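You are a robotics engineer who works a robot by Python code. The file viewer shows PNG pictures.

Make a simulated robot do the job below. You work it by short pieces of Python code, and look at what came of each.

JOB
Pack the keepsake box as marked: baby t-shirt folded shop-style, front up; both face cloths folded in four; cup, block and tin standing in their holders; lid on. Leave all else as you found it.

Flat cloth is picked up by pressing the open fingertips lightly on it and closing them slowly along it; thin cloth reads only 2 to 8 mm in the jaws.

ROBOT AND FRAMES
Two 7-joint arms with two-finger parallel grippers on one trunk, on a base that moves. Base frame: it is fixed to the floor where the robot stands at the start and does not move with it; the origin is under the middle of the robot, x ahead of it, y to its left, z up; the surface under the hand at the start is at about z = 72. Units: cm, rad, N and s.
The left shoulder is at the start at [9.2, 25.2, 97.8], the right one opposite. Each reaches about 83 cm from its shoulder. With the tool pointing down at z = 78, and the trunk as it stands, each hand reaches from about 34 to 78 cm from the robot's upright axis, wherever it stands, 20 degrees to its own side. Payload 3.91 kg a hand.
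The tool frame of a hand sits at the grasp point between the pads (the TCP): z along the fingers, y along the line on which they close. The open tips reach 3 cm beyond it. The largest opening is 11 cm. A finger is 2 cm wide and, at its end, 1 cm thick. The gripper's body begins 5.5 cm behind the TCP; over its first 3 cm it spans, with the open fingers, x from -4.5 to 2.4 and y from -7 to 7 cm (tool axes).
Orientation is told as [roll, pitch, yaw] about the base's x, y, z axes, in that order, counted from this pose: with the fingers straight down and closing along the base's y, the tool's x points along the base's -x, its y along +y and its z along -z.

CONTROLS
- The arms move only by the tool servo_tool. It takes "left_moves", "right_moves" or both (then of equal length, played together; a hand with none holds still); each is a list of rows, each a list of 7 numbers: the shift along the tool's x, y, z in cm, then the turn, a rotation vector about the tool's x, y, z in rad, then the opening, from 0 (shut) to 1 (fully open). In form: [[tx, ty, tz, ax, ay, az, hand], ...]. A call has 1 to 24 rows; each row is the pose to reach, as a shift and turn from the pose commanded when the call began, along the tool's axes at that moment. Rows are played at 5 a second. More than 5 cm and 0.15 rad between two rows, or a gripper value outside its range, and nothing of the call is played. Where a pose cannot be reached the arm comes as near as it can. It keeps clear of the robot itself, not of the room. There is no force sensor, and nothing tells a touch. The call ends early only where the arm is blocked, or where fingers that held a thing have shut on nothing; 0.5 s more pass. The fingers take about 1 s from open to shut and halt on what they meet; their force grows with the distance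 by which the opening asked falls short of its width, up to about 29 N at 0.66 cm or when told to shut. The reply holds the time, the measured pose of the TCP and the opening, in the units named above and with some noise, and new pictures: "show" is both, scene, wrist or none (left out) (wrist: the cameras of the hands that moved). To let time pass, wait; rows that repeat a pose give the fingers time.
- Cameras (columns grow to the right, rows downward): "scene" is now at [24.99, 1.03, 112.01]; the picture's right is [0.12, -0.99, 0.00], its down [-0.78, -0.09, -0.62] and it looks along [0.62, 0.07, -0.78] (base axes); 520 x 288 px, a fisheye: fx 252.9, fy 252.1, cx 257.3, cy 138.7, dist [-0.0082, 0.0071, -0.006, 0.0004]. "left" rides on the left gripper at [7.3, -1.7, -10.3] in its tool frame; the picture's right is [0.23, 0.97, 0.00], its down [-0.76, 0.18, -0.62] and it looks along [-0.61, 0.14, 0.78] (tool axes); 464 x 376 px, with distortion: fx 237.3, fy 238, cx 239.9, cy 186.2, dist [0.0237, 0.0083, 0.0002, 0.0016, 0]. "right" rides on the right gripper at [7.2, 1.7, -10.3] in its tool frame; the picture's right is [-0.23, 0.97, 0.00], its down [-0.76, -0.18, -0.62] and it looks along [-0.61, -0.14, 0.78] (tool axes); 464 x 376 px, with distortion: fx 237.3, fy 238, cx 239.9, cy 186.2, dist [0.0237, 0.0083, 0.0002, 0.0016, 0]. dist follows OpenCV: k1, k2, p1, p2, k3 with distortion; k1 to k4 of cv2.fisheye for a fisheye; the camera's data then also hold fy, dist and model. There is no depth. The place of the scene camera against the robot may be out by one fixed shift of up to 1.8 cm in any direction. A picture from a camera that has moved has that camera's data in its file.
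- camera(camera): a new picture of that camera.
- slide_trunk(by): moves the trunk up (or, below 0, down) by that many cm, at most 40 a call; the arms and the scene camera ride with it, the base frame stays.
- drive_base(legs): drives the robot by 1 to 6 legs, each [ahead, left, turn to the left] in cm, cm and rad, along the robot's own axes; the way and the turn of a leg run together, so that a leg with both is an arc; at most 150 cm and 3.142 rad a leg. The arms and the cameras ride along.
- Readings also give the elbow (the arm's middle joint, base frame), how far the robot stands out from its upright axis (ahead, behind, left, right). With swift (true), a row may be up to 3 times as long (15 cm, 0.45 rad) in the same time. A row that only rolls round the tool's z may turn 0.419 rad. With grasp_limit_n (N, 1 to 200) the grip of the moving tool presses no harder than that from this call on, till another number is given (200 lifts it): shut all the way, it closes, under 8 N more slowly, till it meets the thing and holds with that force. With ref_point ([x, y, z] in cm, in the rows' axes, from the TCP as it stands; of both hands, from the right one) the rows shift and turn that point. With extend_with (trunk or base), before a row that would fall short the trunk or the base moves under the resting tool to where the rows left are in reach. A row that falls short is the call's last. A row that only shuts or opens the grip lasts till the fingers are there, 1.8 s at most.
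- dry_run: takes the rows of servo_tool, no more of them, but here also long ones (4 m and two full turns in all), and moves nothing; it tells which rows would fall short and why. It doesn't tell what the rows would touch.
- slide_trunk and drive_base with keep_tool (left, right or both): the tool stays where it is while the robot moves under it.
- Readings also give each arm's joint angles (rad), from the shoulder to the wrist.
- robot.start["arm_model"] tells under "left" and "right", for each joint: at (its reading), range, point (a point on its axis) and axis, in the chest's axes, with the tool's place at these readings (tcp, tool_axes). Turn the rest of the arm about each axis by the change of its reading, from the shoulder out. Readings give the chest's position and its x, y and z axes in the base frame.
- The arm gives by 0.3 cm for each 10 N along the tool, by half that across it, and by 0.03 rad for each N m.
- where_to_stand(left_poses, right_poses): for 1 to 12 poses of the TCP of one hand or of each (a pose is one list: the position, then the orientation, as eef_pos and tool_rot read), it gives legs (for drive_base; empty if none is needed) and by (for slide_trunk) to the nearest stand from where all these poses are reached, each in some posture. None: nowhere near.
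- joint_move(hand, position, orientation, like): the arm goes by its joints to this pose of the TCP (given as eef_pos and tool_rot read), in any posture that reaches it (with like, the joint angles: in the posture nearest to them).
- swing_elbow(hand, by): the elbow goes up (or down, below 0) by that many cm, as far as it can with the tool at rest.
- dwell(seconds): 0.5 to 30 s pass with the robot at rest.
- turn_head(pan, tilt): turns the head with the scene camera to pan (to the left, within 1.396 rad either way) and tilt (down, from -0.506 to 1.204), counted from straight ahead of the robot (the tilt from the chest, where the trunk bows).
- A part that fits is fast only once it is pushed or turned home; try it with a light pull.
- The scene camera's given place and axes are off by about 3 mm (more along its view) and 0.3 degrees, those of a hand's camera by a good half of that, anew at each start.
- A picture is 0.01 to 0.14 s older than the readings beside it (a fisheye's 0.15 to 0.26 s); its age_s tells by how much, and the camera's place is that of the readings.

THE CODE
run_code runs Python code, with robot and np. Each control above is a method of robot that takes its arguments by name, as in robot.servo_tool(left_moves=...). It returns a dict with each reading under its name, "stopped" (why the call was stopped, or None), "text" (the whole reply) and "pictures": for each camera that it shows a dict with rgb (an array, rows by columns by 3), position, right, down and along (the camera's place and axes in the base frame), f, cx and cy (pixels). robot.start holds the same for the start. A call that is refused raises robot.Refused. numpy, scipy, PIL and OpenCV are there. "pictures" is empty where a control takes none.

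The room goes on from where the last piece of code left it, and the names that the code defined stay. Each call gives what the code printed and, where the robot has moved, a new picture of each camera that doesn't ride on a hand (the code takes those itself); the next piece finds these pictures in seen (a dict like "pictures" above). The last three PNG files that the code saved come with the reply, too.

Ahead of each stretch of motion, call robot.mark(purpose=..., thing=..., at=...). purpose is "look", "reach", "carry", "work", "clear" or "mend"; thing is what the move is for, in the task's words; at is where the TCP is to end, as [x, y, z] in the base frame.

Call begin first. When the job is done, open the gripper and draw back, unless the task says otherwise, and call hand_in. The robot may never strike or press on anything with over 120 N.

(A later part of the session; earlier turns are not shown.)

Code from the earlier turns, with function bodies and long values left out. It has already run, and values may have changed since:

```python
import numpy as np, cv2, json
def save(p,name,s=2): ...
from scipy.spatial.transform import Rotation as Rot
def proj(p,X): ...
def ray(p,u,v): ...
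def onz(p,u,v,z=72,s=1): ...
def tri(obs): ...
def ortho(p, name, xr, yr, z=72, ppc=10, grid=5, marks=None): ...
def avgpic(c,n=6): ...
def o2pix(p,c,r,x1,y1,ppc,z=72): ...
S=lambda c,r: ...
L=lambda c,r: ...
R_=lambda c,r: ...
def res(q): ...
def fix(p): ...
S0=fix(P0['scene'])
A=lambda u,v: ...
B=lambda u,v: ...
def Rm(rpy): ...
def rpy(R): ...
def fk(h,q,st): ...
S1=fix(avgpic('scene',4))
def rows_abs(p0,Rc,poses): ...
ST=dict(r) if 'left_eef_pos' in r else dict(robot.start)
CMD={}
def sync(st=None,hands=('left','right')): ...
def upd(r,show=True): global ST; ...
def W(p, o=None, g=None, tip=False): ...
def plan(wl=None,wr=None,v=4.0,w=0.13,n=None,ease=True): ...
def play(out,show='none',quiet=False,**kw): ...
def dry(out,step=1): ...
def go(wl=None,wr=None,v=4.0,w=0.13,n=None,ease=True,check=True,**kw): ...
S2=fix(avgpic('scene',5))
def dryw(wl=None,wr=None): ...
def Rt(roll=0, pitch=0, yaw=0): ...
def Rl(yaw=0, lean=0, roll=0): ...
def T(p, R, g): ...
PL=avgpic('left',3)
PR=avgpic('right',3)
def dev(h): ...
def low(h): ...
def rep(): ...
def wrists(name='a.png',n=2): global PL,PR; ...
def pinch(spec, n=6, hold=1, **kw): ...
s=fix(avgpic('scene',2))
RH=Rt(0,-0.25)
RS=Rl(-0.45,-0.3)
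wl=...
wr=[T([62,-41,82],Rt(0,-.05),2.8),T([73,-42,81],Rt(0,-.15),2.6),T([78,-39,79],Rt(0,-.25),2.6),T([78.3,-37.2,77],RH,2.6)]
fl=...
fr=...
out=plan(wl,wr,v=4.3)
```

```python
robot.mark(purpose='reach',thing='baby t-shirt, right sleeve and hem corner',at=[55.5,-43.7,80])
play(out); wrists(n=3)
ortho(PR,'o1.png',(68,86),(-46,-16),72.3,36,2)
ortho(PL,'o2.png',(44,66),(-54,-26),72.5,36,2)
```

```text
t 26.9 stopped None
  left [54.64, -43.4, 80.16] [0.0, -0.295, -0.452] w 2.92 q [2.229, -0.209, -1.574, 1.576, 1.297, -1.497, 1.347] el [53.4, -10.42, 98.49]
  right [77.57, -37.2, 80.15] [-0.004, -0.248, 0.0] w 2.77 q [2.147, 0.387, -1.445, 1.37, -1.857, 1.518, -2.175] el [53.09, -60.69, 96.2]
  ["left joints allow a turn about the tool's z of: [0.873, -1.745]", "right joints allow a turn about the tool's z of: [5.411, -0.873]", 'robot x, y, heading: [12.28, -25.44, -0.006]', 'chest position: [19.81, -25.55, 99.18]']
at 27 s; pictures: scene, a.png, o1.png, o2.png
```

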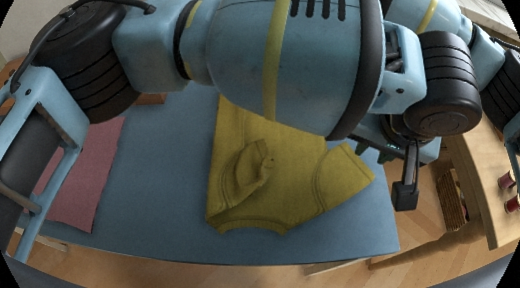

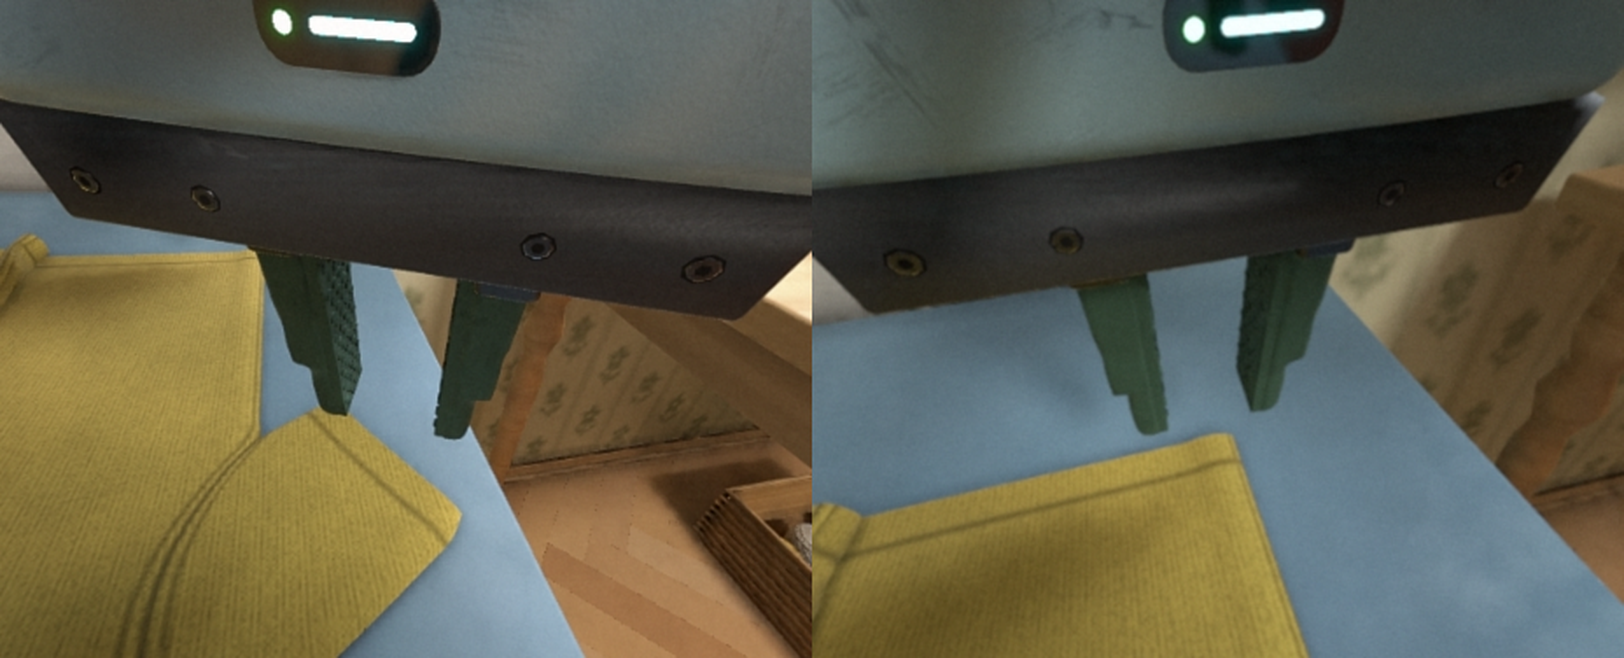

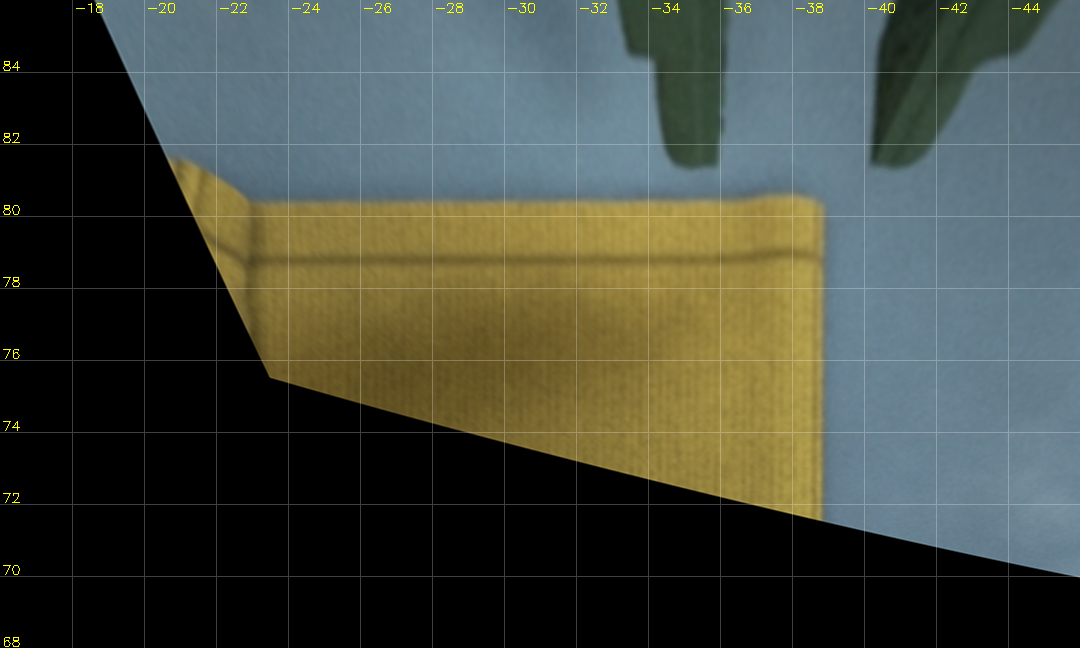

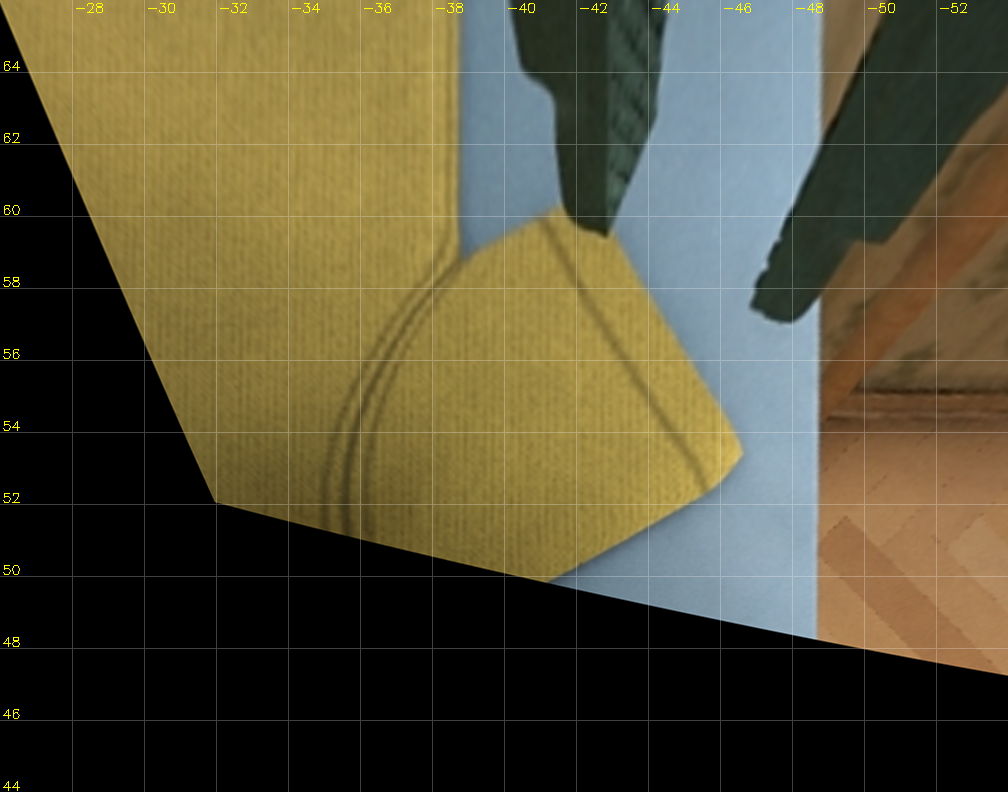

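```python
rep()
go([T([54.9,-44.15,73.2],RS,2.8),T([54.9,-44.15,71.85],RS,2.8)],[T([78.8,-37.2,73.2],RH,2.6),T([78.8,-37.2,72.0],RH,2.6)],v=[2.5,0.8],quiet=True)
rep(); wrists()
```

```text
left dev [-0.06 -0.09 -0.  ] low tip [ 55.42 -43.78  77.  ] w 2.92
right dev [ 0.01  0.   -0.  ] low tip [ 78.31 -37.21  76.99] w 2.77
5 rows: every row is in reach
left dev [-0.12 -0.05  0.13] low tip [ 54.77 -44.19  71.97] w 2.61
right dev [0.05 0.03 0.13] low tip [ 78.85 -37.17  72.12] w 2.5
at 29 s; pictures: scene, a.png
```

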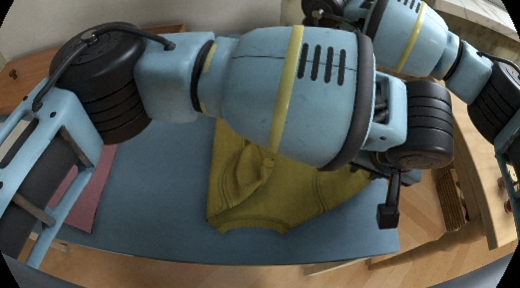

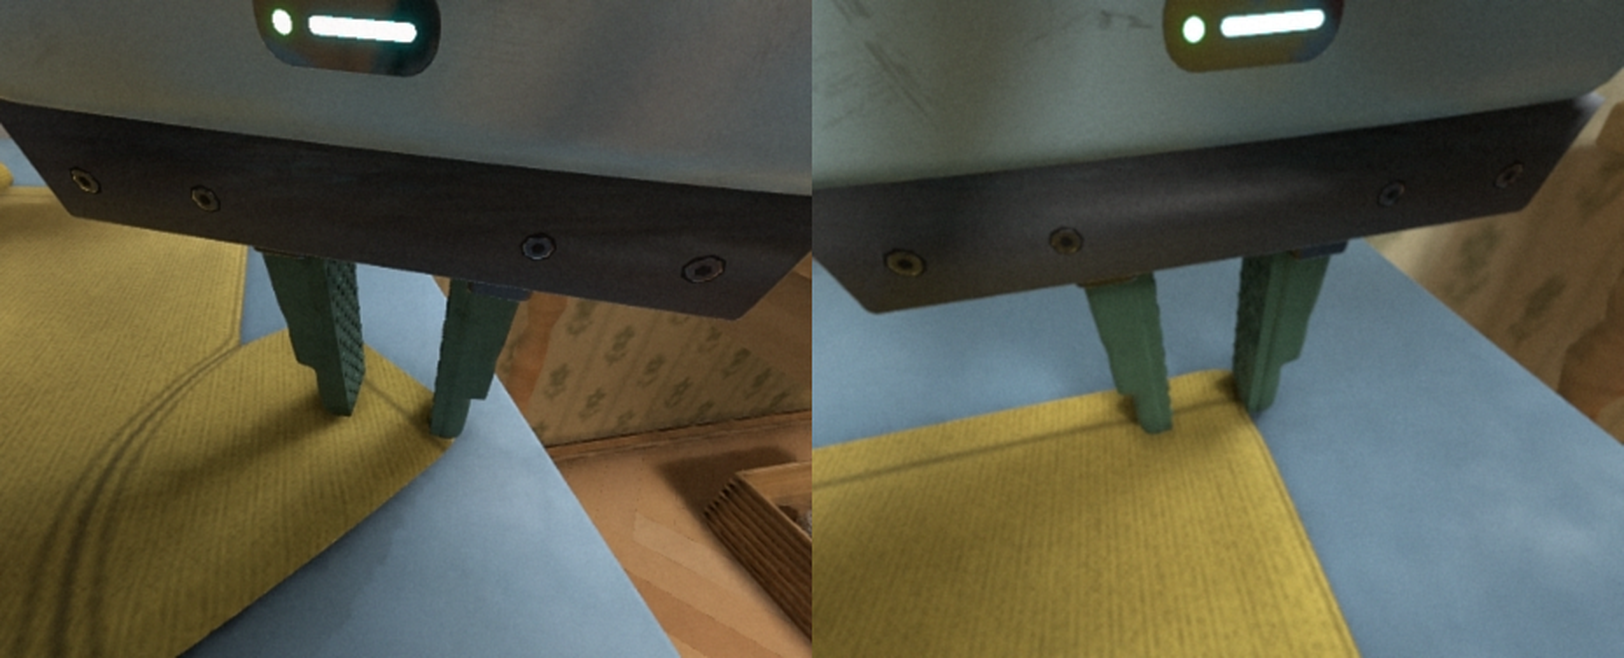

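```python
def pinch(spec,n=5,hold=2,lead=0.8,dz=-0.04,**kw):
    out={}
    for h,s in spec.items():
        p,R,g=CMD[h]; g0=ST[h+'_gripper_width']; rows=[]
        for i in range(1,n+1+hold):
            gi=max(0,g0*(1-i/n)); ga=max(0.4,g0*(1-(i+lead)/n)); sh=s*(g0-ga)/2
            d=R[:,1].copy(); d[2]=0
            rows.append((p+d*sh+[0,0,dz],R,gi/11))
        out[h]=rows
    return play(out,quiet=True,**kw)
robot.mark(purpose='work',thing='baby t-shirt, pinch right side',at=[55,-43,75])
pinch({'left':0.9,'right':0.9},hold=1); rep(); wrists()
```

```text
left dev [-0.11 -0.13  0.13] low tip [ 55.22 -43.39  71.94] w 0.23
right dev [ 0.   -0.03  0.18] low tip [ 78.8  -36.29  72.14] w 0.16
at 31 s; pictures: scene, a.png
```

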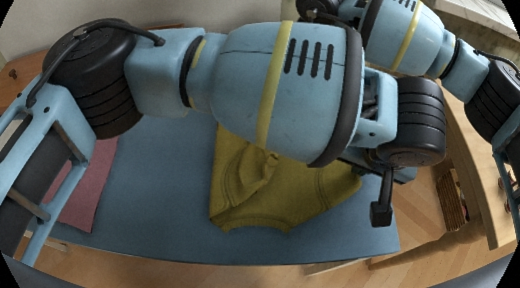

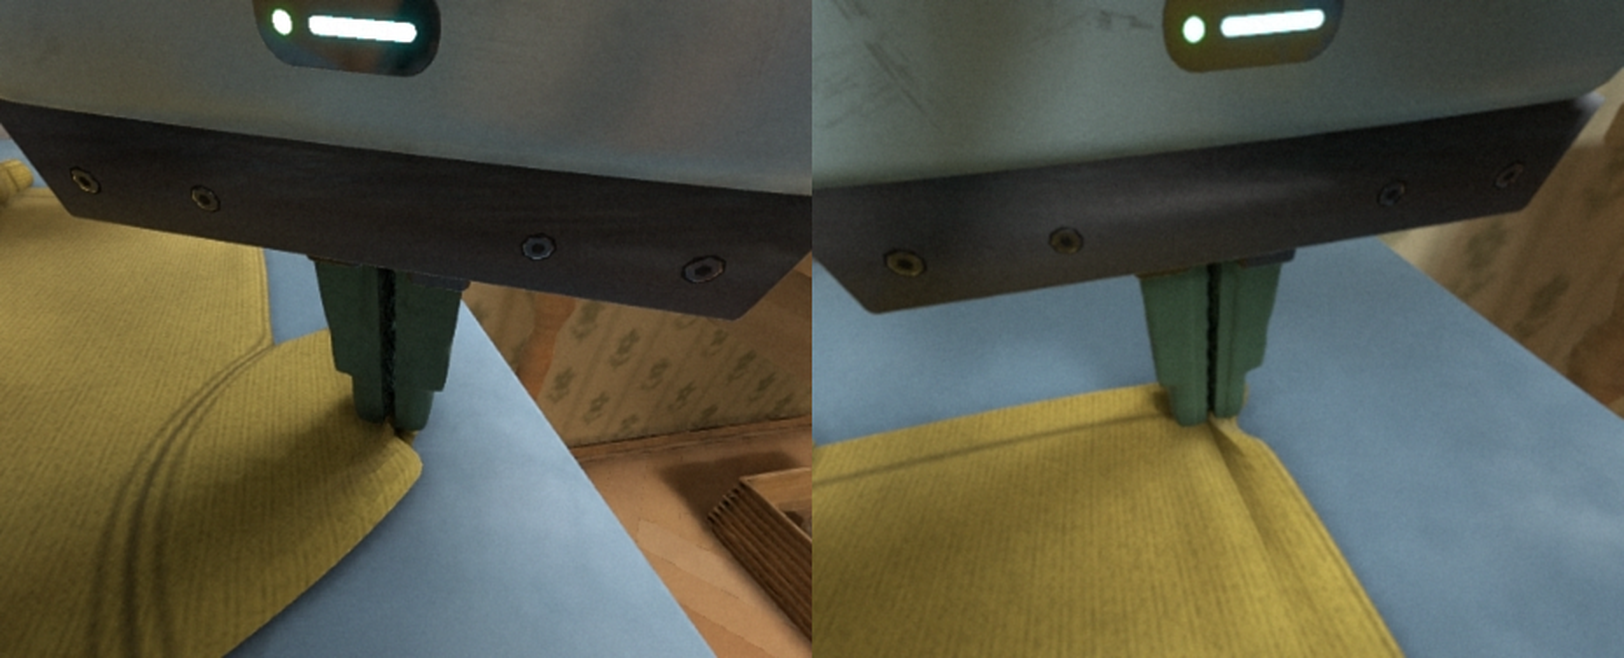

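```python
YM=-34.2
wr=[T([78.8,YM-1.5,73.7],Rt(-.08,-.26),0),T([78.8,YM-.3,75.0],Rt(-.2,-.27),0),T([78.8,YM+1.0,75.0],Rt(-.35,-.28),0),T([78.8,YM+2.1,74.2],Rt(-.5,-.28),0),T([78.8,YM+2.7,73.1],Rt(-.6,-.28),0)]
wl=[T([55.2,YM-5.5,76.4],Rl(-.35,-.27,-.08),0),T([55.2,YM-1.4,80.0],Rl(-.15,-.22,-.2),0),T([55.2,YM+2.8,79.8],Rl(.05,-.2,-.35),0),T([55.2,YM+6.4,77.2],Rl(.2,-.15,-.5),0),T([55.2,YM+8.9,74.0],Rl(.3,-.1,-.6),0)]
robot.mark(purpose='work',thing='baby t-shirt, fold right side in',at=[55.2,-23.5,77])
go(wl,wr,v=1.9,w=.09); rep(); wrists()
s=fix(avgpic('scene',2)); save(s,'b.png',3); ortho(s,'o1.png',(40,86),(-52,-5),72.5,22,2);
```

```text
15 rows: every row is in reach
t 34.3 stopped None
  left [54.84, -23.7, 76.93] [-0.574, 0.084, 0.302] w 0.23 q [1.871, 0.634, -1.367, 2.201, 1.265, -1.154, 1.864] el [48.7, 16.8, 88.7]
  right [78.02, -29.92, 76.14] [-0.621, -0.236, 0.159] w 0.16 q [2.173, -0.131, -1.751, 0.881, -2.058, 1.751, -2.224] el [53.88, -43.6, 95.9]
  ["left joints allow a turn about the tool's z of: [5.061, -1.222]", "right joints allow a turn about the tool's z of: [5.411, -0.698]", 'robot x, y, heading: [12.28, -25.45, -0.006]', 'chest position: [19.85, -25.57, 98.97]']
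left dev [-0.07 -0.01 -0.04] low tip [ 55.12 -25.32  73.89] w 0.23
right dev [ 0.05 -0.05  0.04] low tip [ 78.86 -31.55  73.09] w 0.16
at 35 s; pictures: scene, a.png, b.png, o1.png
```

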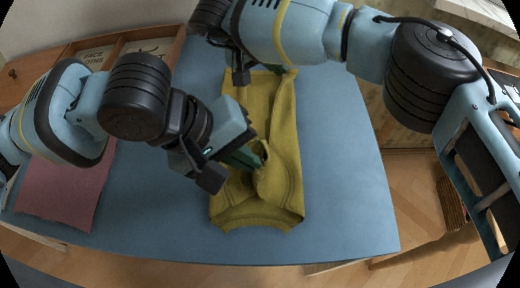

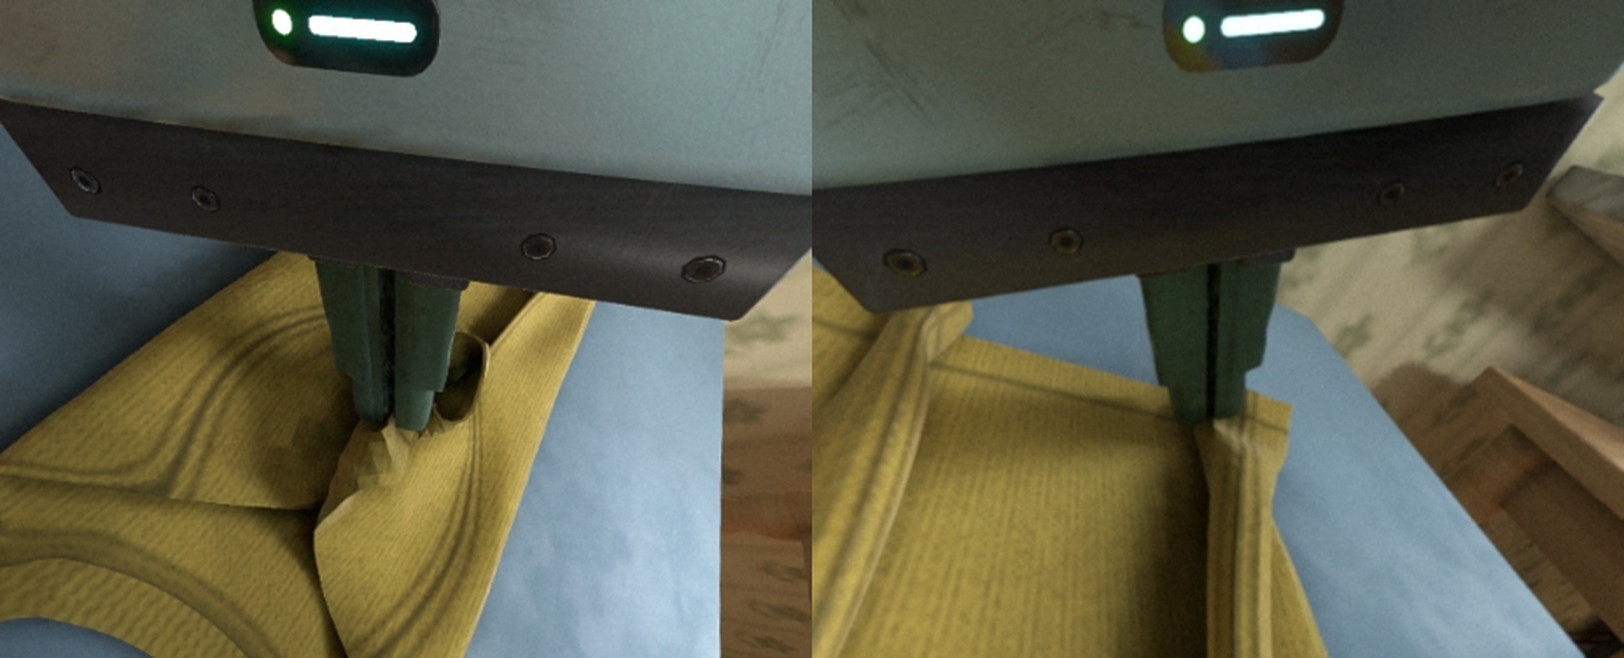

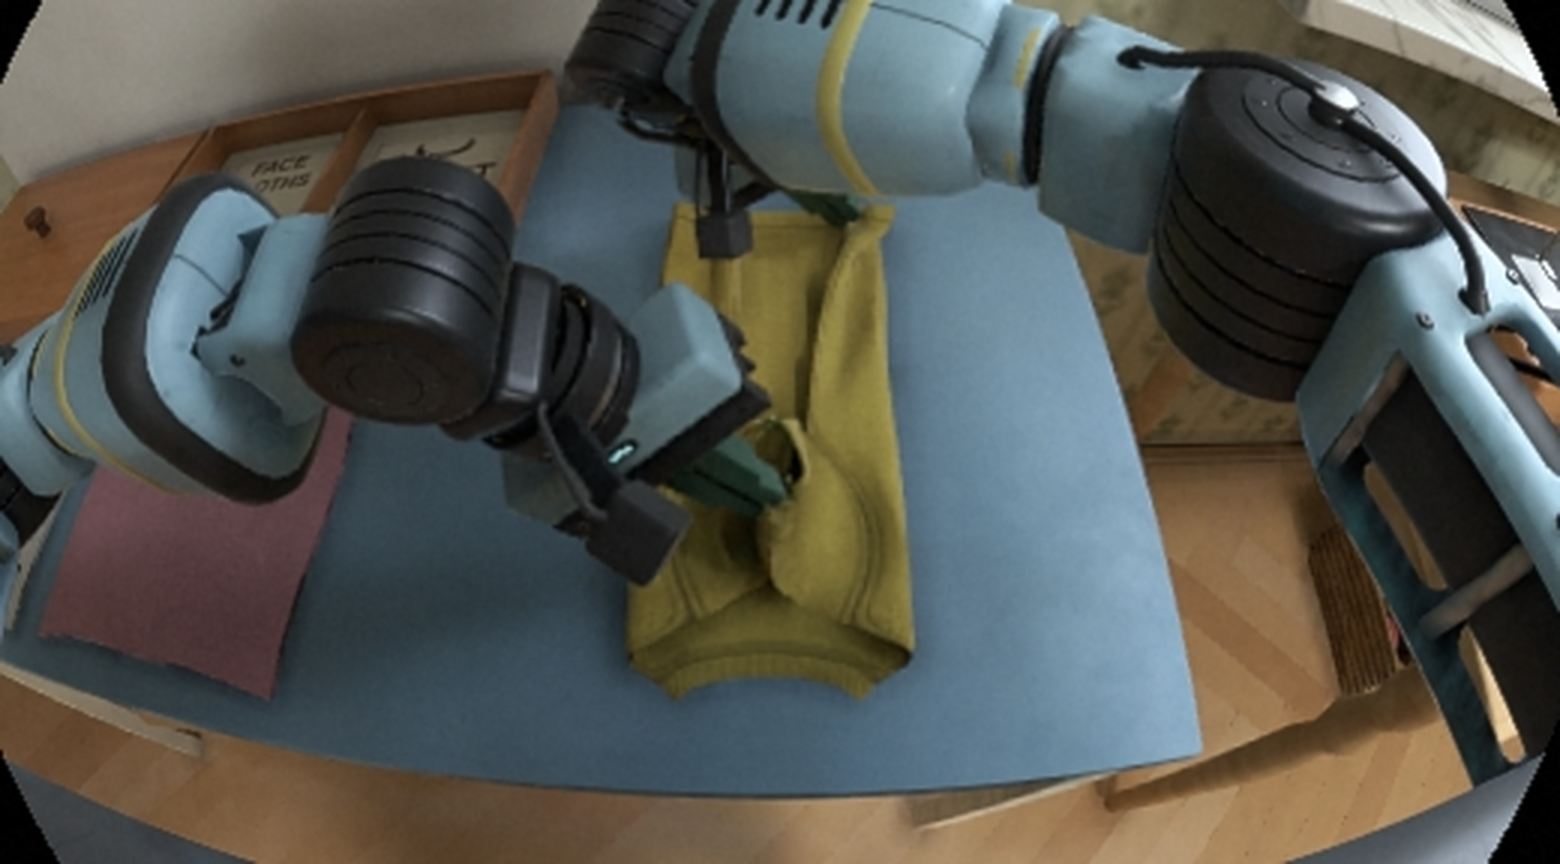

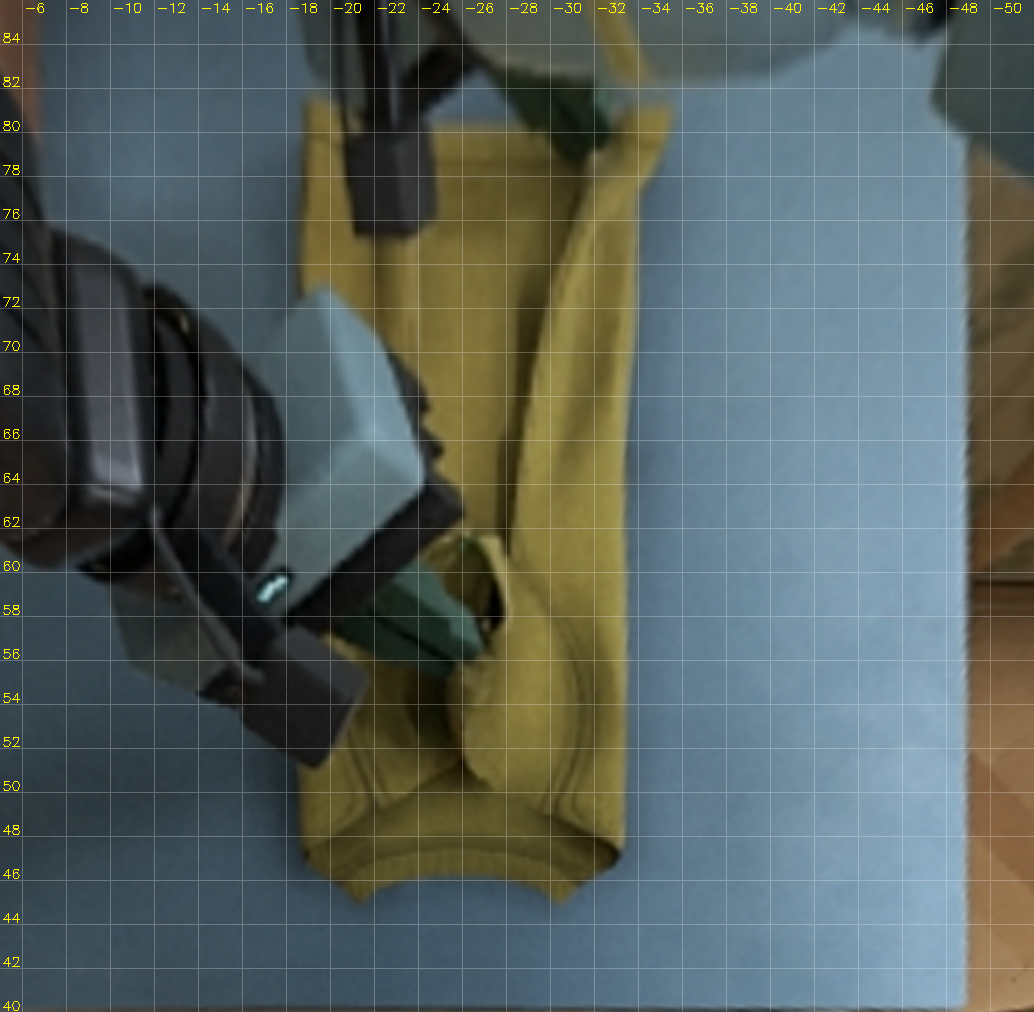

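```python
wr=[T([78.8,-30.5,73.0],Rt(-.62,-.28),0),T([78.8,-30.1,72.9],Rt(-.58,-.28),1.4),T([78.8,-27.6,72.8],Rt(-.35,-.28),1.4),T([76,-28,80],Rt(-.1,-.28),2.8)]
wl=[T([55.2,-24.7,73.8],Rl(.3,-.1,-.6),0),T([55.2,-24.3,73.5],Rl(.3,-.1,-.56),1.4),T([55.0,-20.8,73.4],Rl(.25,-.08,-.35),1.4),T([55,-15,81],Rl(.1,0,-.1),3)]
robot.mark(purpose='clear',thing='baby t-shirt, right flap',at=[55,-15,84])
go(wl,wr,v=[.7,.3,1.2,3],w=.1); rep(); wrists()
s=fix(avgpic('scene',3)); save(s,'b.png',3); ortho(s,'o1.png',(40,86),(-52,-5),72.5,22,2);
```

```text
10 rows: every row is in reach
t 38.1 stopped None
  left [54.92, -14.75, 84.3] [-0.101, 0.007, 0.1] w 3.04 q [2.182, 0.642, -1.354, 2.143, 1.658, -1.649, 1.611] el [50.0, 17.09, 97.53]
  right [75.13, -27.73, 83.4] [-0.105, -0.283, 0.028] w 2.89 q [2.229, 0.141, -1.473, 1.3, -1.885, 1.641, -2.026] el [54.69, -52.59, 98.51]
  ["left joints allow a turn about the tool's z of: [4.538, -1.396]", "right joints allow a turn about the tool's z of: [5.236, -0.873]", 'robot x, y, heading: [12.28, -25.44, -0.006]', 'chest position: [19.84, -25.56, 98.98]']
left dev [-0.08 -0.05  0.09] low tip [ 54.93 -15.05  81.08] w 3.04
right dev [-0.04 -0.02  0.05] low tip [ 75.97 -28.02  80.04] w 2.89
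at 38 s; pictures: scene, a.png, b.png, o1.png
```

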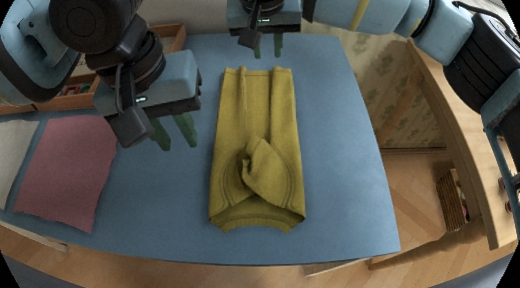

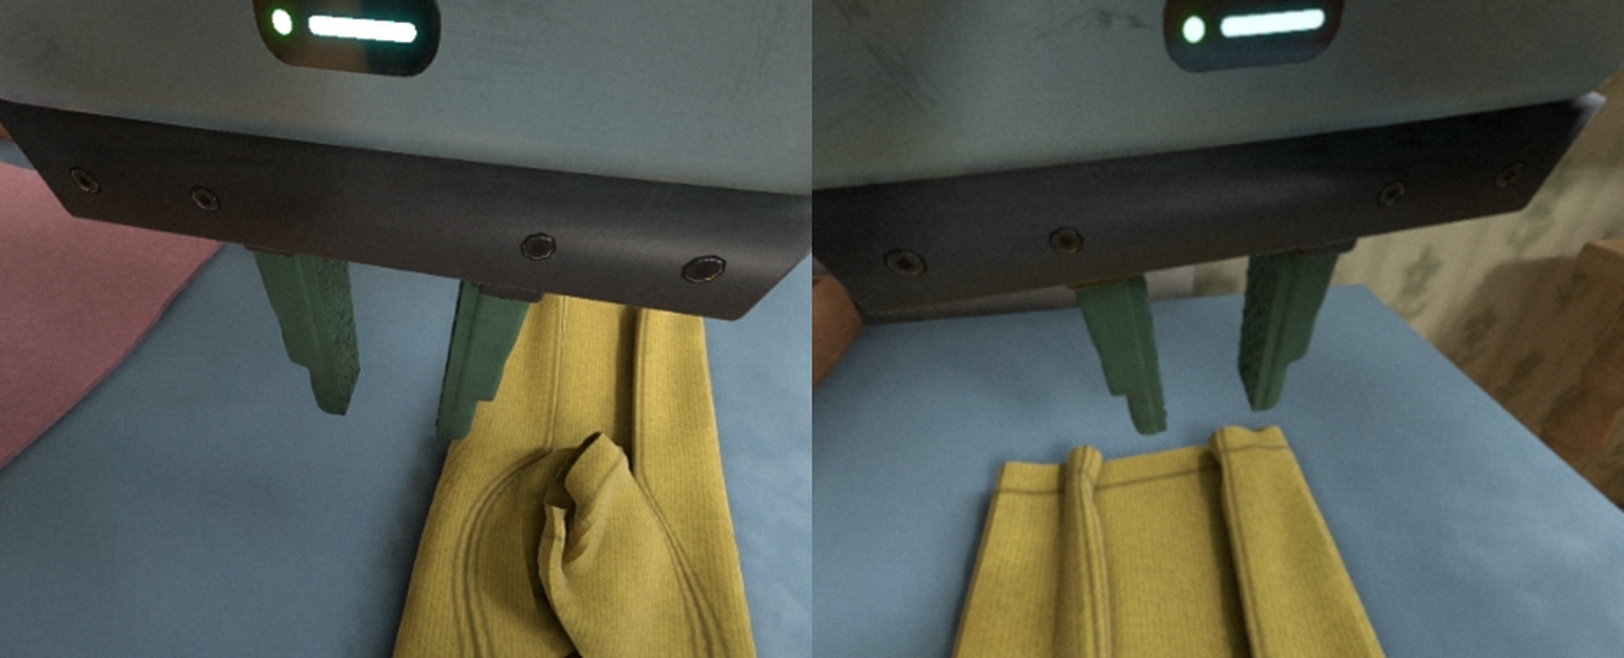

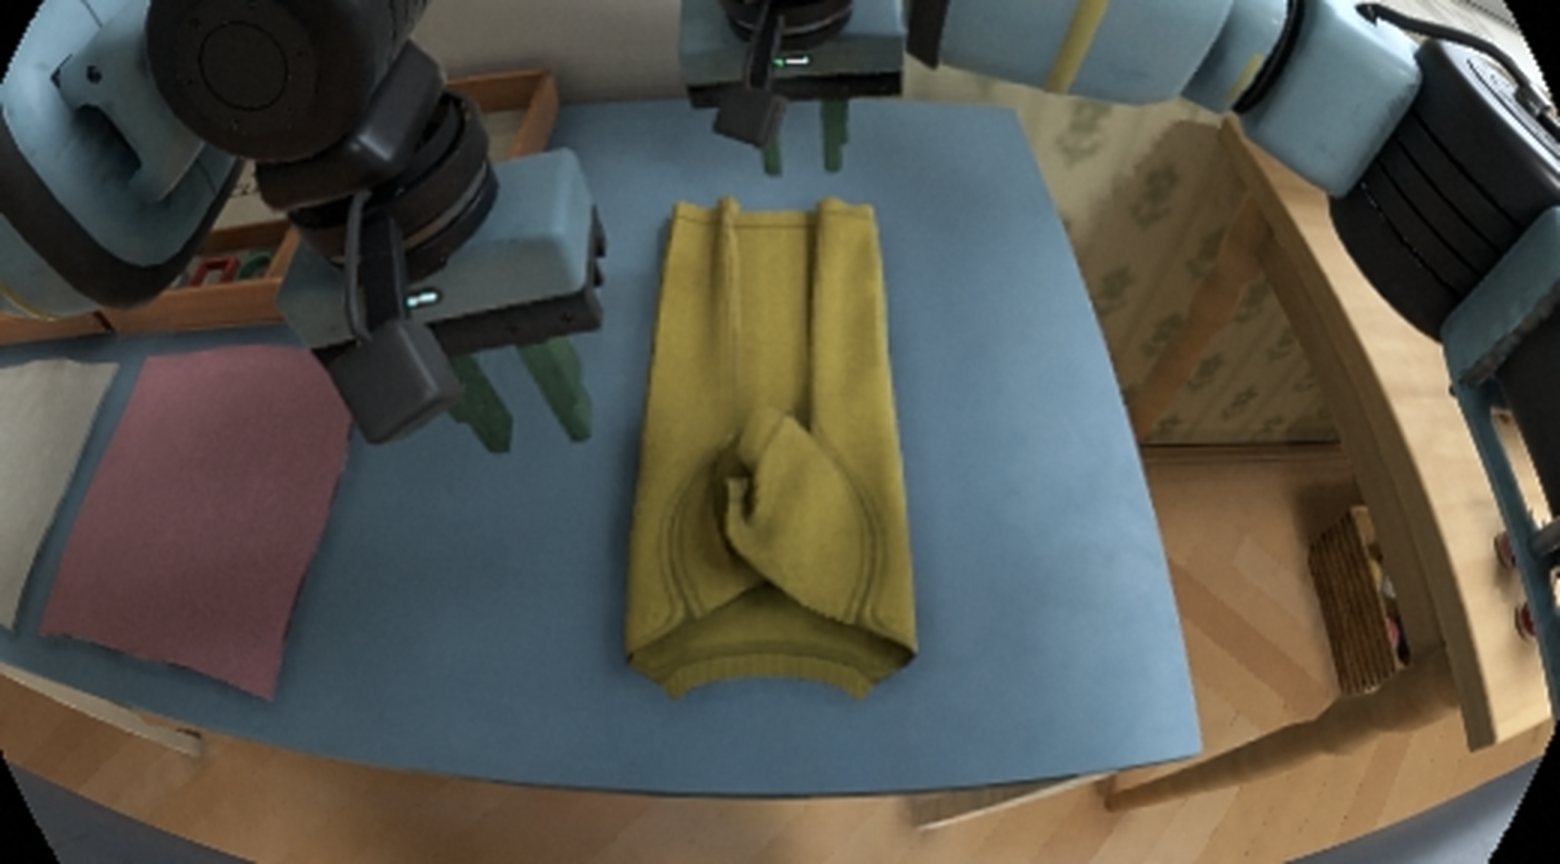

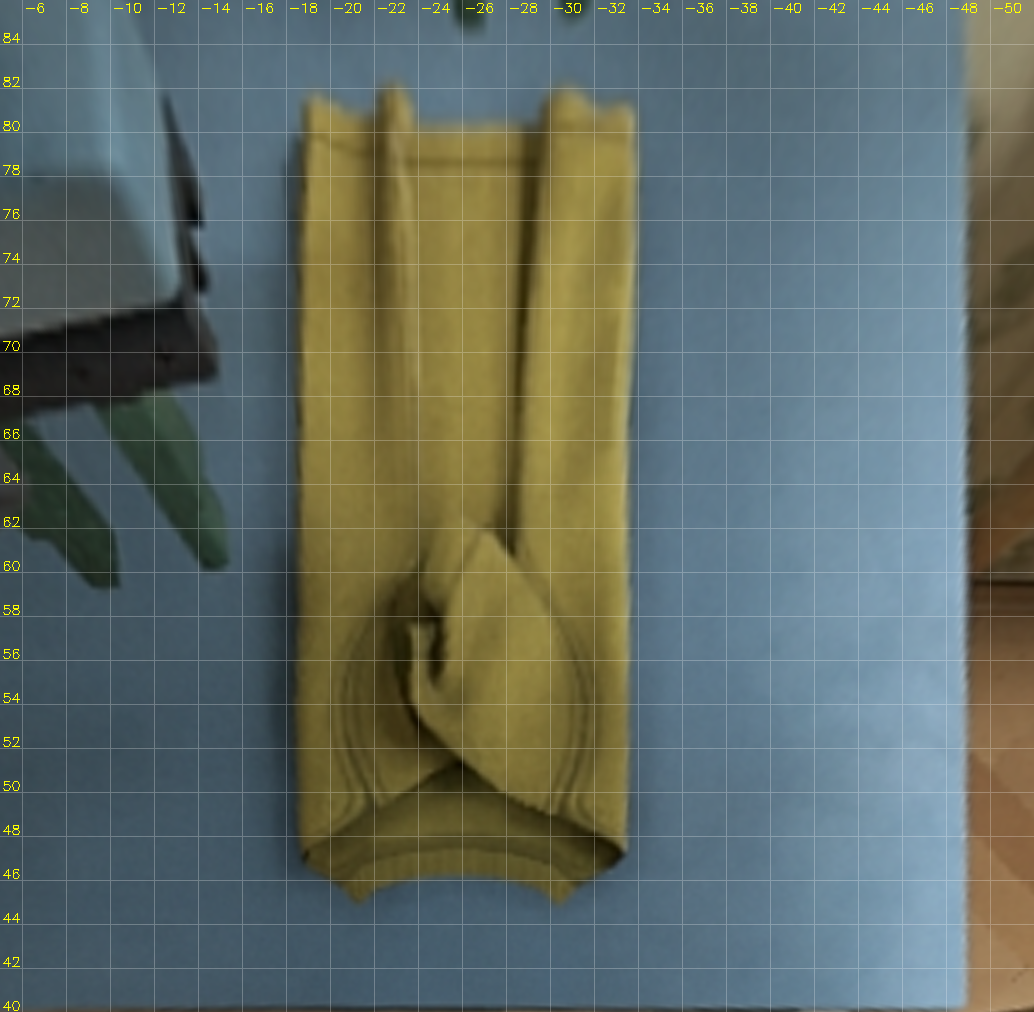

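```python
def wp(c,r,right=False):
    # pixel of the side-by-side wrist picture -> raw pixel
    if right: c-=812
    return 463-((c+.5)/1.75-.5),375-((r+.5)/1.75-.5)
print('cuff corner',tri([(PL,*wp(600,433),1),(s,772,407,3)]),'tip',tri([(PL,*wp(553,508),1),(s,735,480,3)]))
def Rx(yaw,lean,pitch=0):
    # yaw, lean about the closing line, then pitch about base y
    return Rot.from_rotvec([0,pitch,0]).as_matrix()@Rl(yaw,lean)
H=np.pi/2
for yr,lr in [(H,-.25),(H,-.35),(-H,.4)]:
    print(yr,lr)
    wl=[T([66,-12,82],Rx(-H/2,-.15),3),T([79,-21.2,77],Rx(-H,-.25,.08),3.4),T([79,-21.2,72],Rx(-H,-.25,.08),3.4),T([64,-21.2,85],Rx(-H,-.25,-.1),0),T([51,-21.2,74],Rx(-H,-.25,-.35),0),T([48,-21.2,75],Rx(-H,-.25,-.2),0),T([62,-21.2,78],Rx(-H,-.25,.15),0),T([62,-21.2,72],Rx(-H,-.25,.15),0),T([55,-21.2,95],Rx(-H,-.25,0),0)]
    wr=[T([77,-35,82],Rx(yr/2,lr/2),3),T([79,-30.8,77],Rx(yr,lr,.08),3.4),T([79,-30.8,72],Rx(yr,lr,.08),3.4),T([64,-30.8,85],Rx(yr,lr,-.1),0),T([51,-30.8,74],Rx(yr,lr,-.35),0),T([48,-30.8,75],Rx(yr,lr,-.2),0),T([62,-30.8,78],Rx(yr,lr,.15),0),T([62,-30.8,72],Rx(yr,lr,.15),0),T([55,-30.8,95],Rx(yr,lr,0),0)]
    dryw(wl,wr)
```

```text
cuff corner (array([ 61.36, -26.16,  73.96]), [0.11, 0.11]) tip (array([ 56.5 , -24.08,  73.88]), [0.23, 0.23])
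1.5707963267948966 -0.25
right hand would fall short: row 2, 3, 4, 5, 7, 8, 9 (row 2: joint 7 at its end (1 is at the shoulder); short by 6.5 cm and 0.82 rad; another posture of the arm reaches the last pose; with extend_with the robot looks for a place from which the rows are in reach)
1.5707963267948966 -0.35
right hand would fall short: row 2, 3, 4, 5, 7, 8, 9 (row 2: joint 7 at its end (1 is at the shoulder); short by 6.5 cm and 0.803 rad; another posture of the arm reaches the last pose; with extend_with the robot looks for a place from which the rows are in reach)
-1.5707963267948966 0.4
every row is in reach
at 38 s; pictures: scene
```

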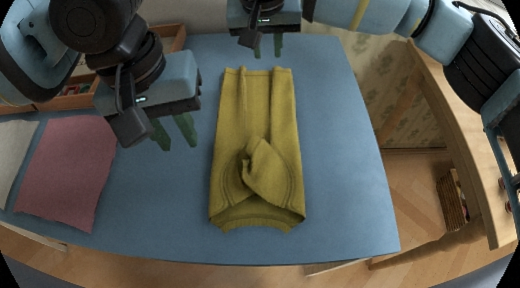

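```python
LL,LR=-.25,.3
wl=[T([66,-12,82],Rx(-H/2,-.15),3),T([79,-21.2,77],Rx(-H,LL,.08),3.4)]
wr=[T([77,-33,81],Rx(-H/2,LR/2,-.1),3),T([79,-30.8,77],Rx(-H,LR,.08),3.4)]
dryw(wl+[T([79,-21.2,72],Rx(-H,LL,.08),3.4),T([64,-21.2,85],Rx(-H,LL,-.1),0),T([51,-21.2,74],Rx(-H,LL,-.3),0)],wr+[T([79,-30.8,72],Rx(-H,LR,.08),3.4),T([64,-30.8,85],Rx(-H,LR,-.1),0),T([51,-30.8,74],Rx(-H,LR,-.3),0)])
robot.mark(purpose='reach',thing='baby t-shirt, hem corners',at=[79,-31.7,80])
go(wl,wr,v=4.3,w=.14); rep(); wrists(n=3)
ortho(PL,'o1.png',(68,88),(-40,-12),72.6,36,2)
ortho(PR,'o2.png',(68,88),(-40,-12),72.6,36,2);
```

```text
every row is in reach
14 rows: every row is in reach
t 41.4 stopped None
  left [79.16, -20.5, 80.36] [-0.086, -0.253, -1.548] w 3.35 q [2.138, 0.133, -1.333, 0.82, 1.607, -1.585, -0.871] el [54.92, 0.99, 95.91]
  right [79.2, -31.68, 80.34] [-0.084, 0.297, -1.593] w 3.47 q [2.089, 0.152, -1.223, 0.843, -1.599, 1.607, -0.894] el [54.51, -53.19, 94.59]
  ["left joints allow a turn about the tool's z of: [2.094, -3.84]", "right joints allow a turn about the tool's z of: [3.84, -2.094]", 'robot x, y, heading: [12.28, -25.44, -0.006]', 'chest position: [19.85, -25.56, 98.95]']
left dev [-0.07 -0.04  0.02] low tip [ 78.92 -21.25  77.02] w 3.35
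right dev [-0.03  0.01 -0.  ] low tip [ 78.97 -30.8   76.99] w 3.47
at 41 s; pictures: scene, a.png, o1.png, o2.png
```

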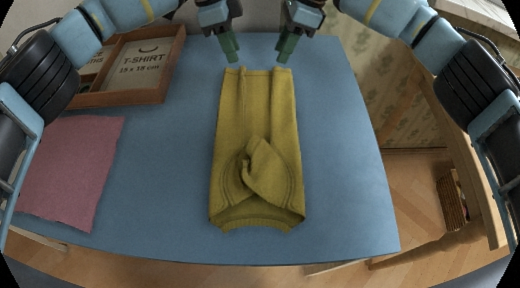

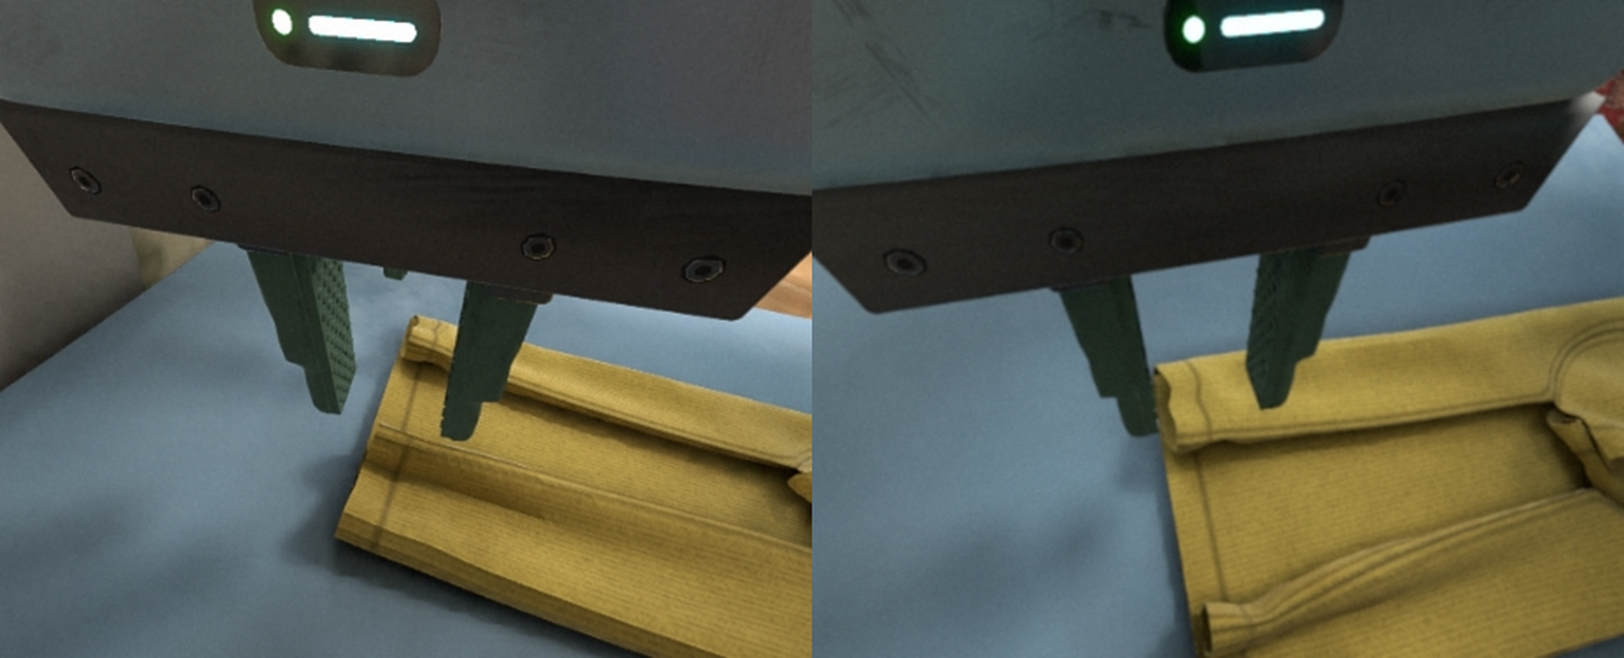

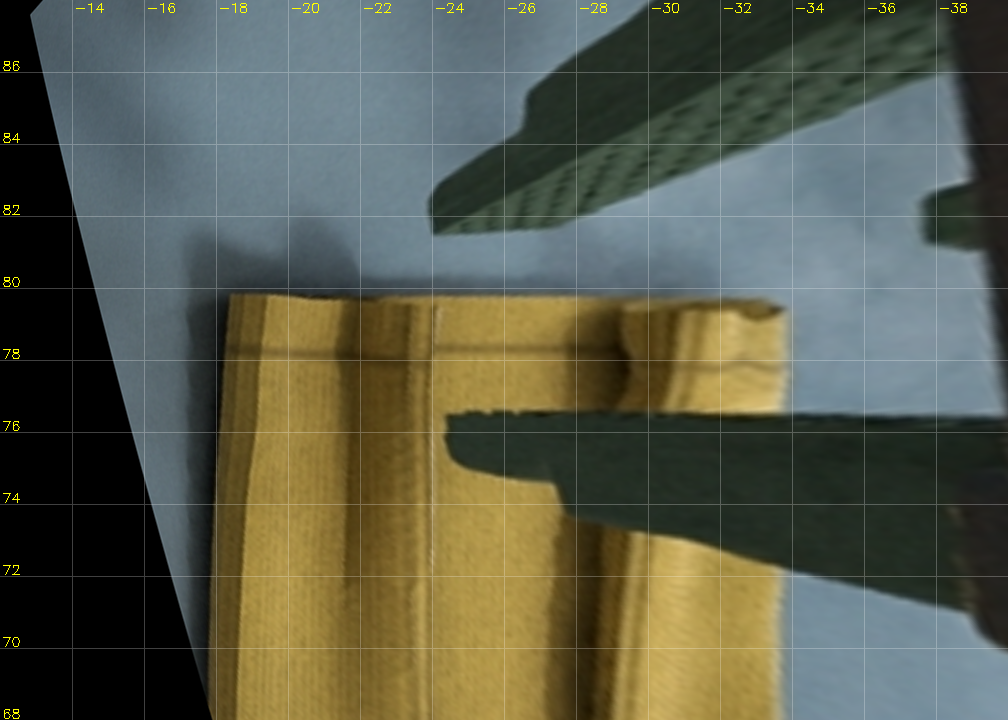

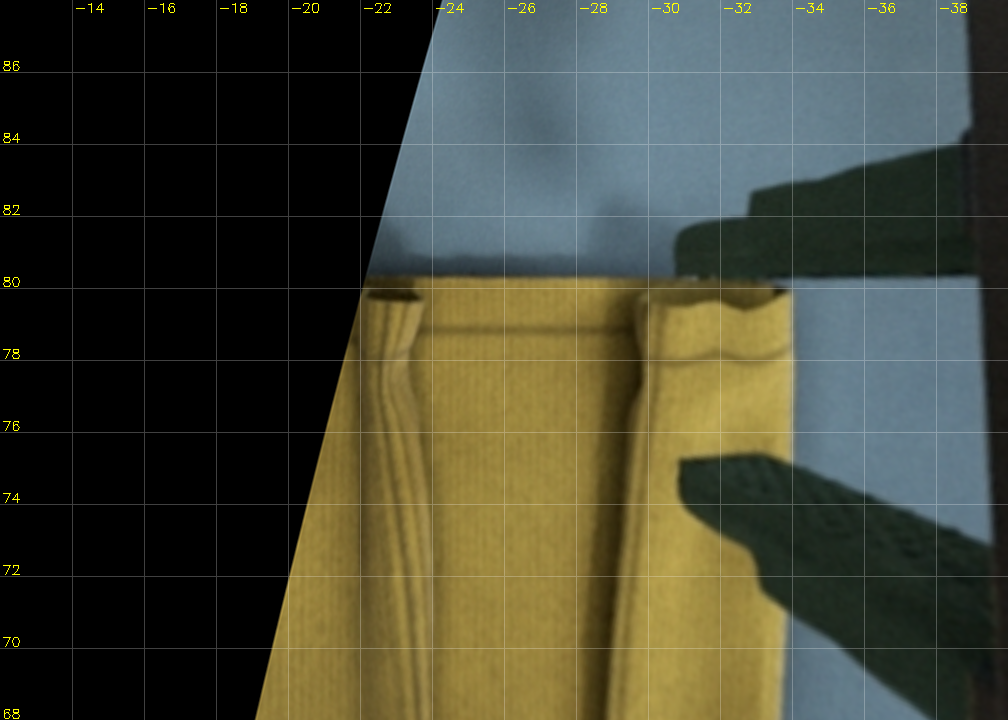

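```python
RL_=Rx(-H,LL,.08); RR_=Rx(-H,LR,.08)
go([T([78.55,-21.1,73.4],RL_,3.4),T([78.55,-21.1,71.75],RL_,3.4)],[T([79.0,-31.0,73.4],RR_,3.4),T([79.0,-31.0,71.95],RR_,3.4)],v=[2.5,0.9],quiet=True)
rep(); wrists()
```

```text
5 rows: every row is in reach
left dev [-0.08 -0.1   0.02] low tip [ 78.47 -21.21  71.77] w 3.35
right dev [ 0.05 -0.02  0.06] low tip [ 79.05 -31.03  72.01] w 3.47
at 43 s; pictures: scene, a.png
```

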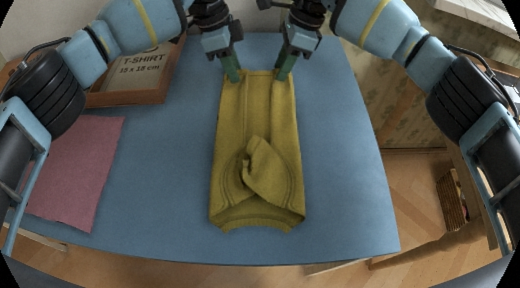

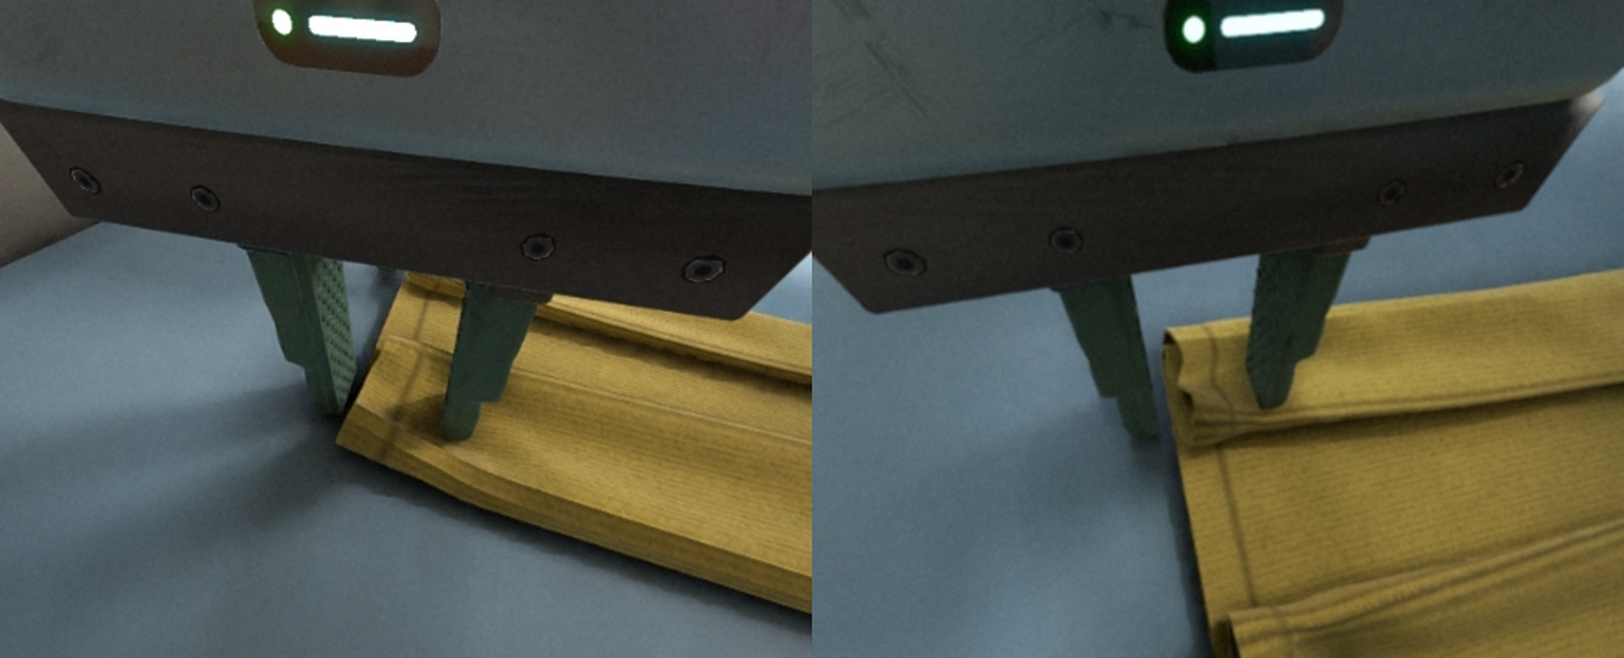

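```python
def pinch(spec,n=5,hold=1,lead=0.8,dz0=0,dz=-0.04,gend=0.4,**kw):
    out={}
    for h,s in spec.items():
        p,R,g=CMD[h]; g0=ST[h+'_gripper_width']; rows=[]
        z0=dz0[h] if isinstance(dz0,dict) else dz0
        if np.any(dz0): rows.append((p+[0,0,z0],R,g))
        for i in range(1,n+1+hold):
            gi=max(0,g0*(1-i/n)); ga=max(gend,g0*(1-(i+lead)/n)); sh=s*(g0-ga)/2
            d=R[:,1].copy(); d[2]=0
            rows.append((p+d*sh+[0,0,z0+dz*min(1,(i+lead)/n)],R,gi/11))
        out[h]=rows
    return play(out,quiet=True,**kw)
robot.mark(purpose='work',thing='baby t-shirt, pinch the hem',at=[77.8,-31.9,75.2])
pinch({'left':-0.9,'right':-0.9},n=6,dz0={'left':-.22,'right':-.17},dz=-.08); rep(); wrists()
```

```text
left dev [-0.04 -0.09  0.33] low tip [ 77.19 -21.2   71.89] w 0.82
right dev [-0.04  0.01  0.24] low tip [ 77.6  -30.99  72.06] w 0.39
at 50 s; pictures: scene, a.png
```

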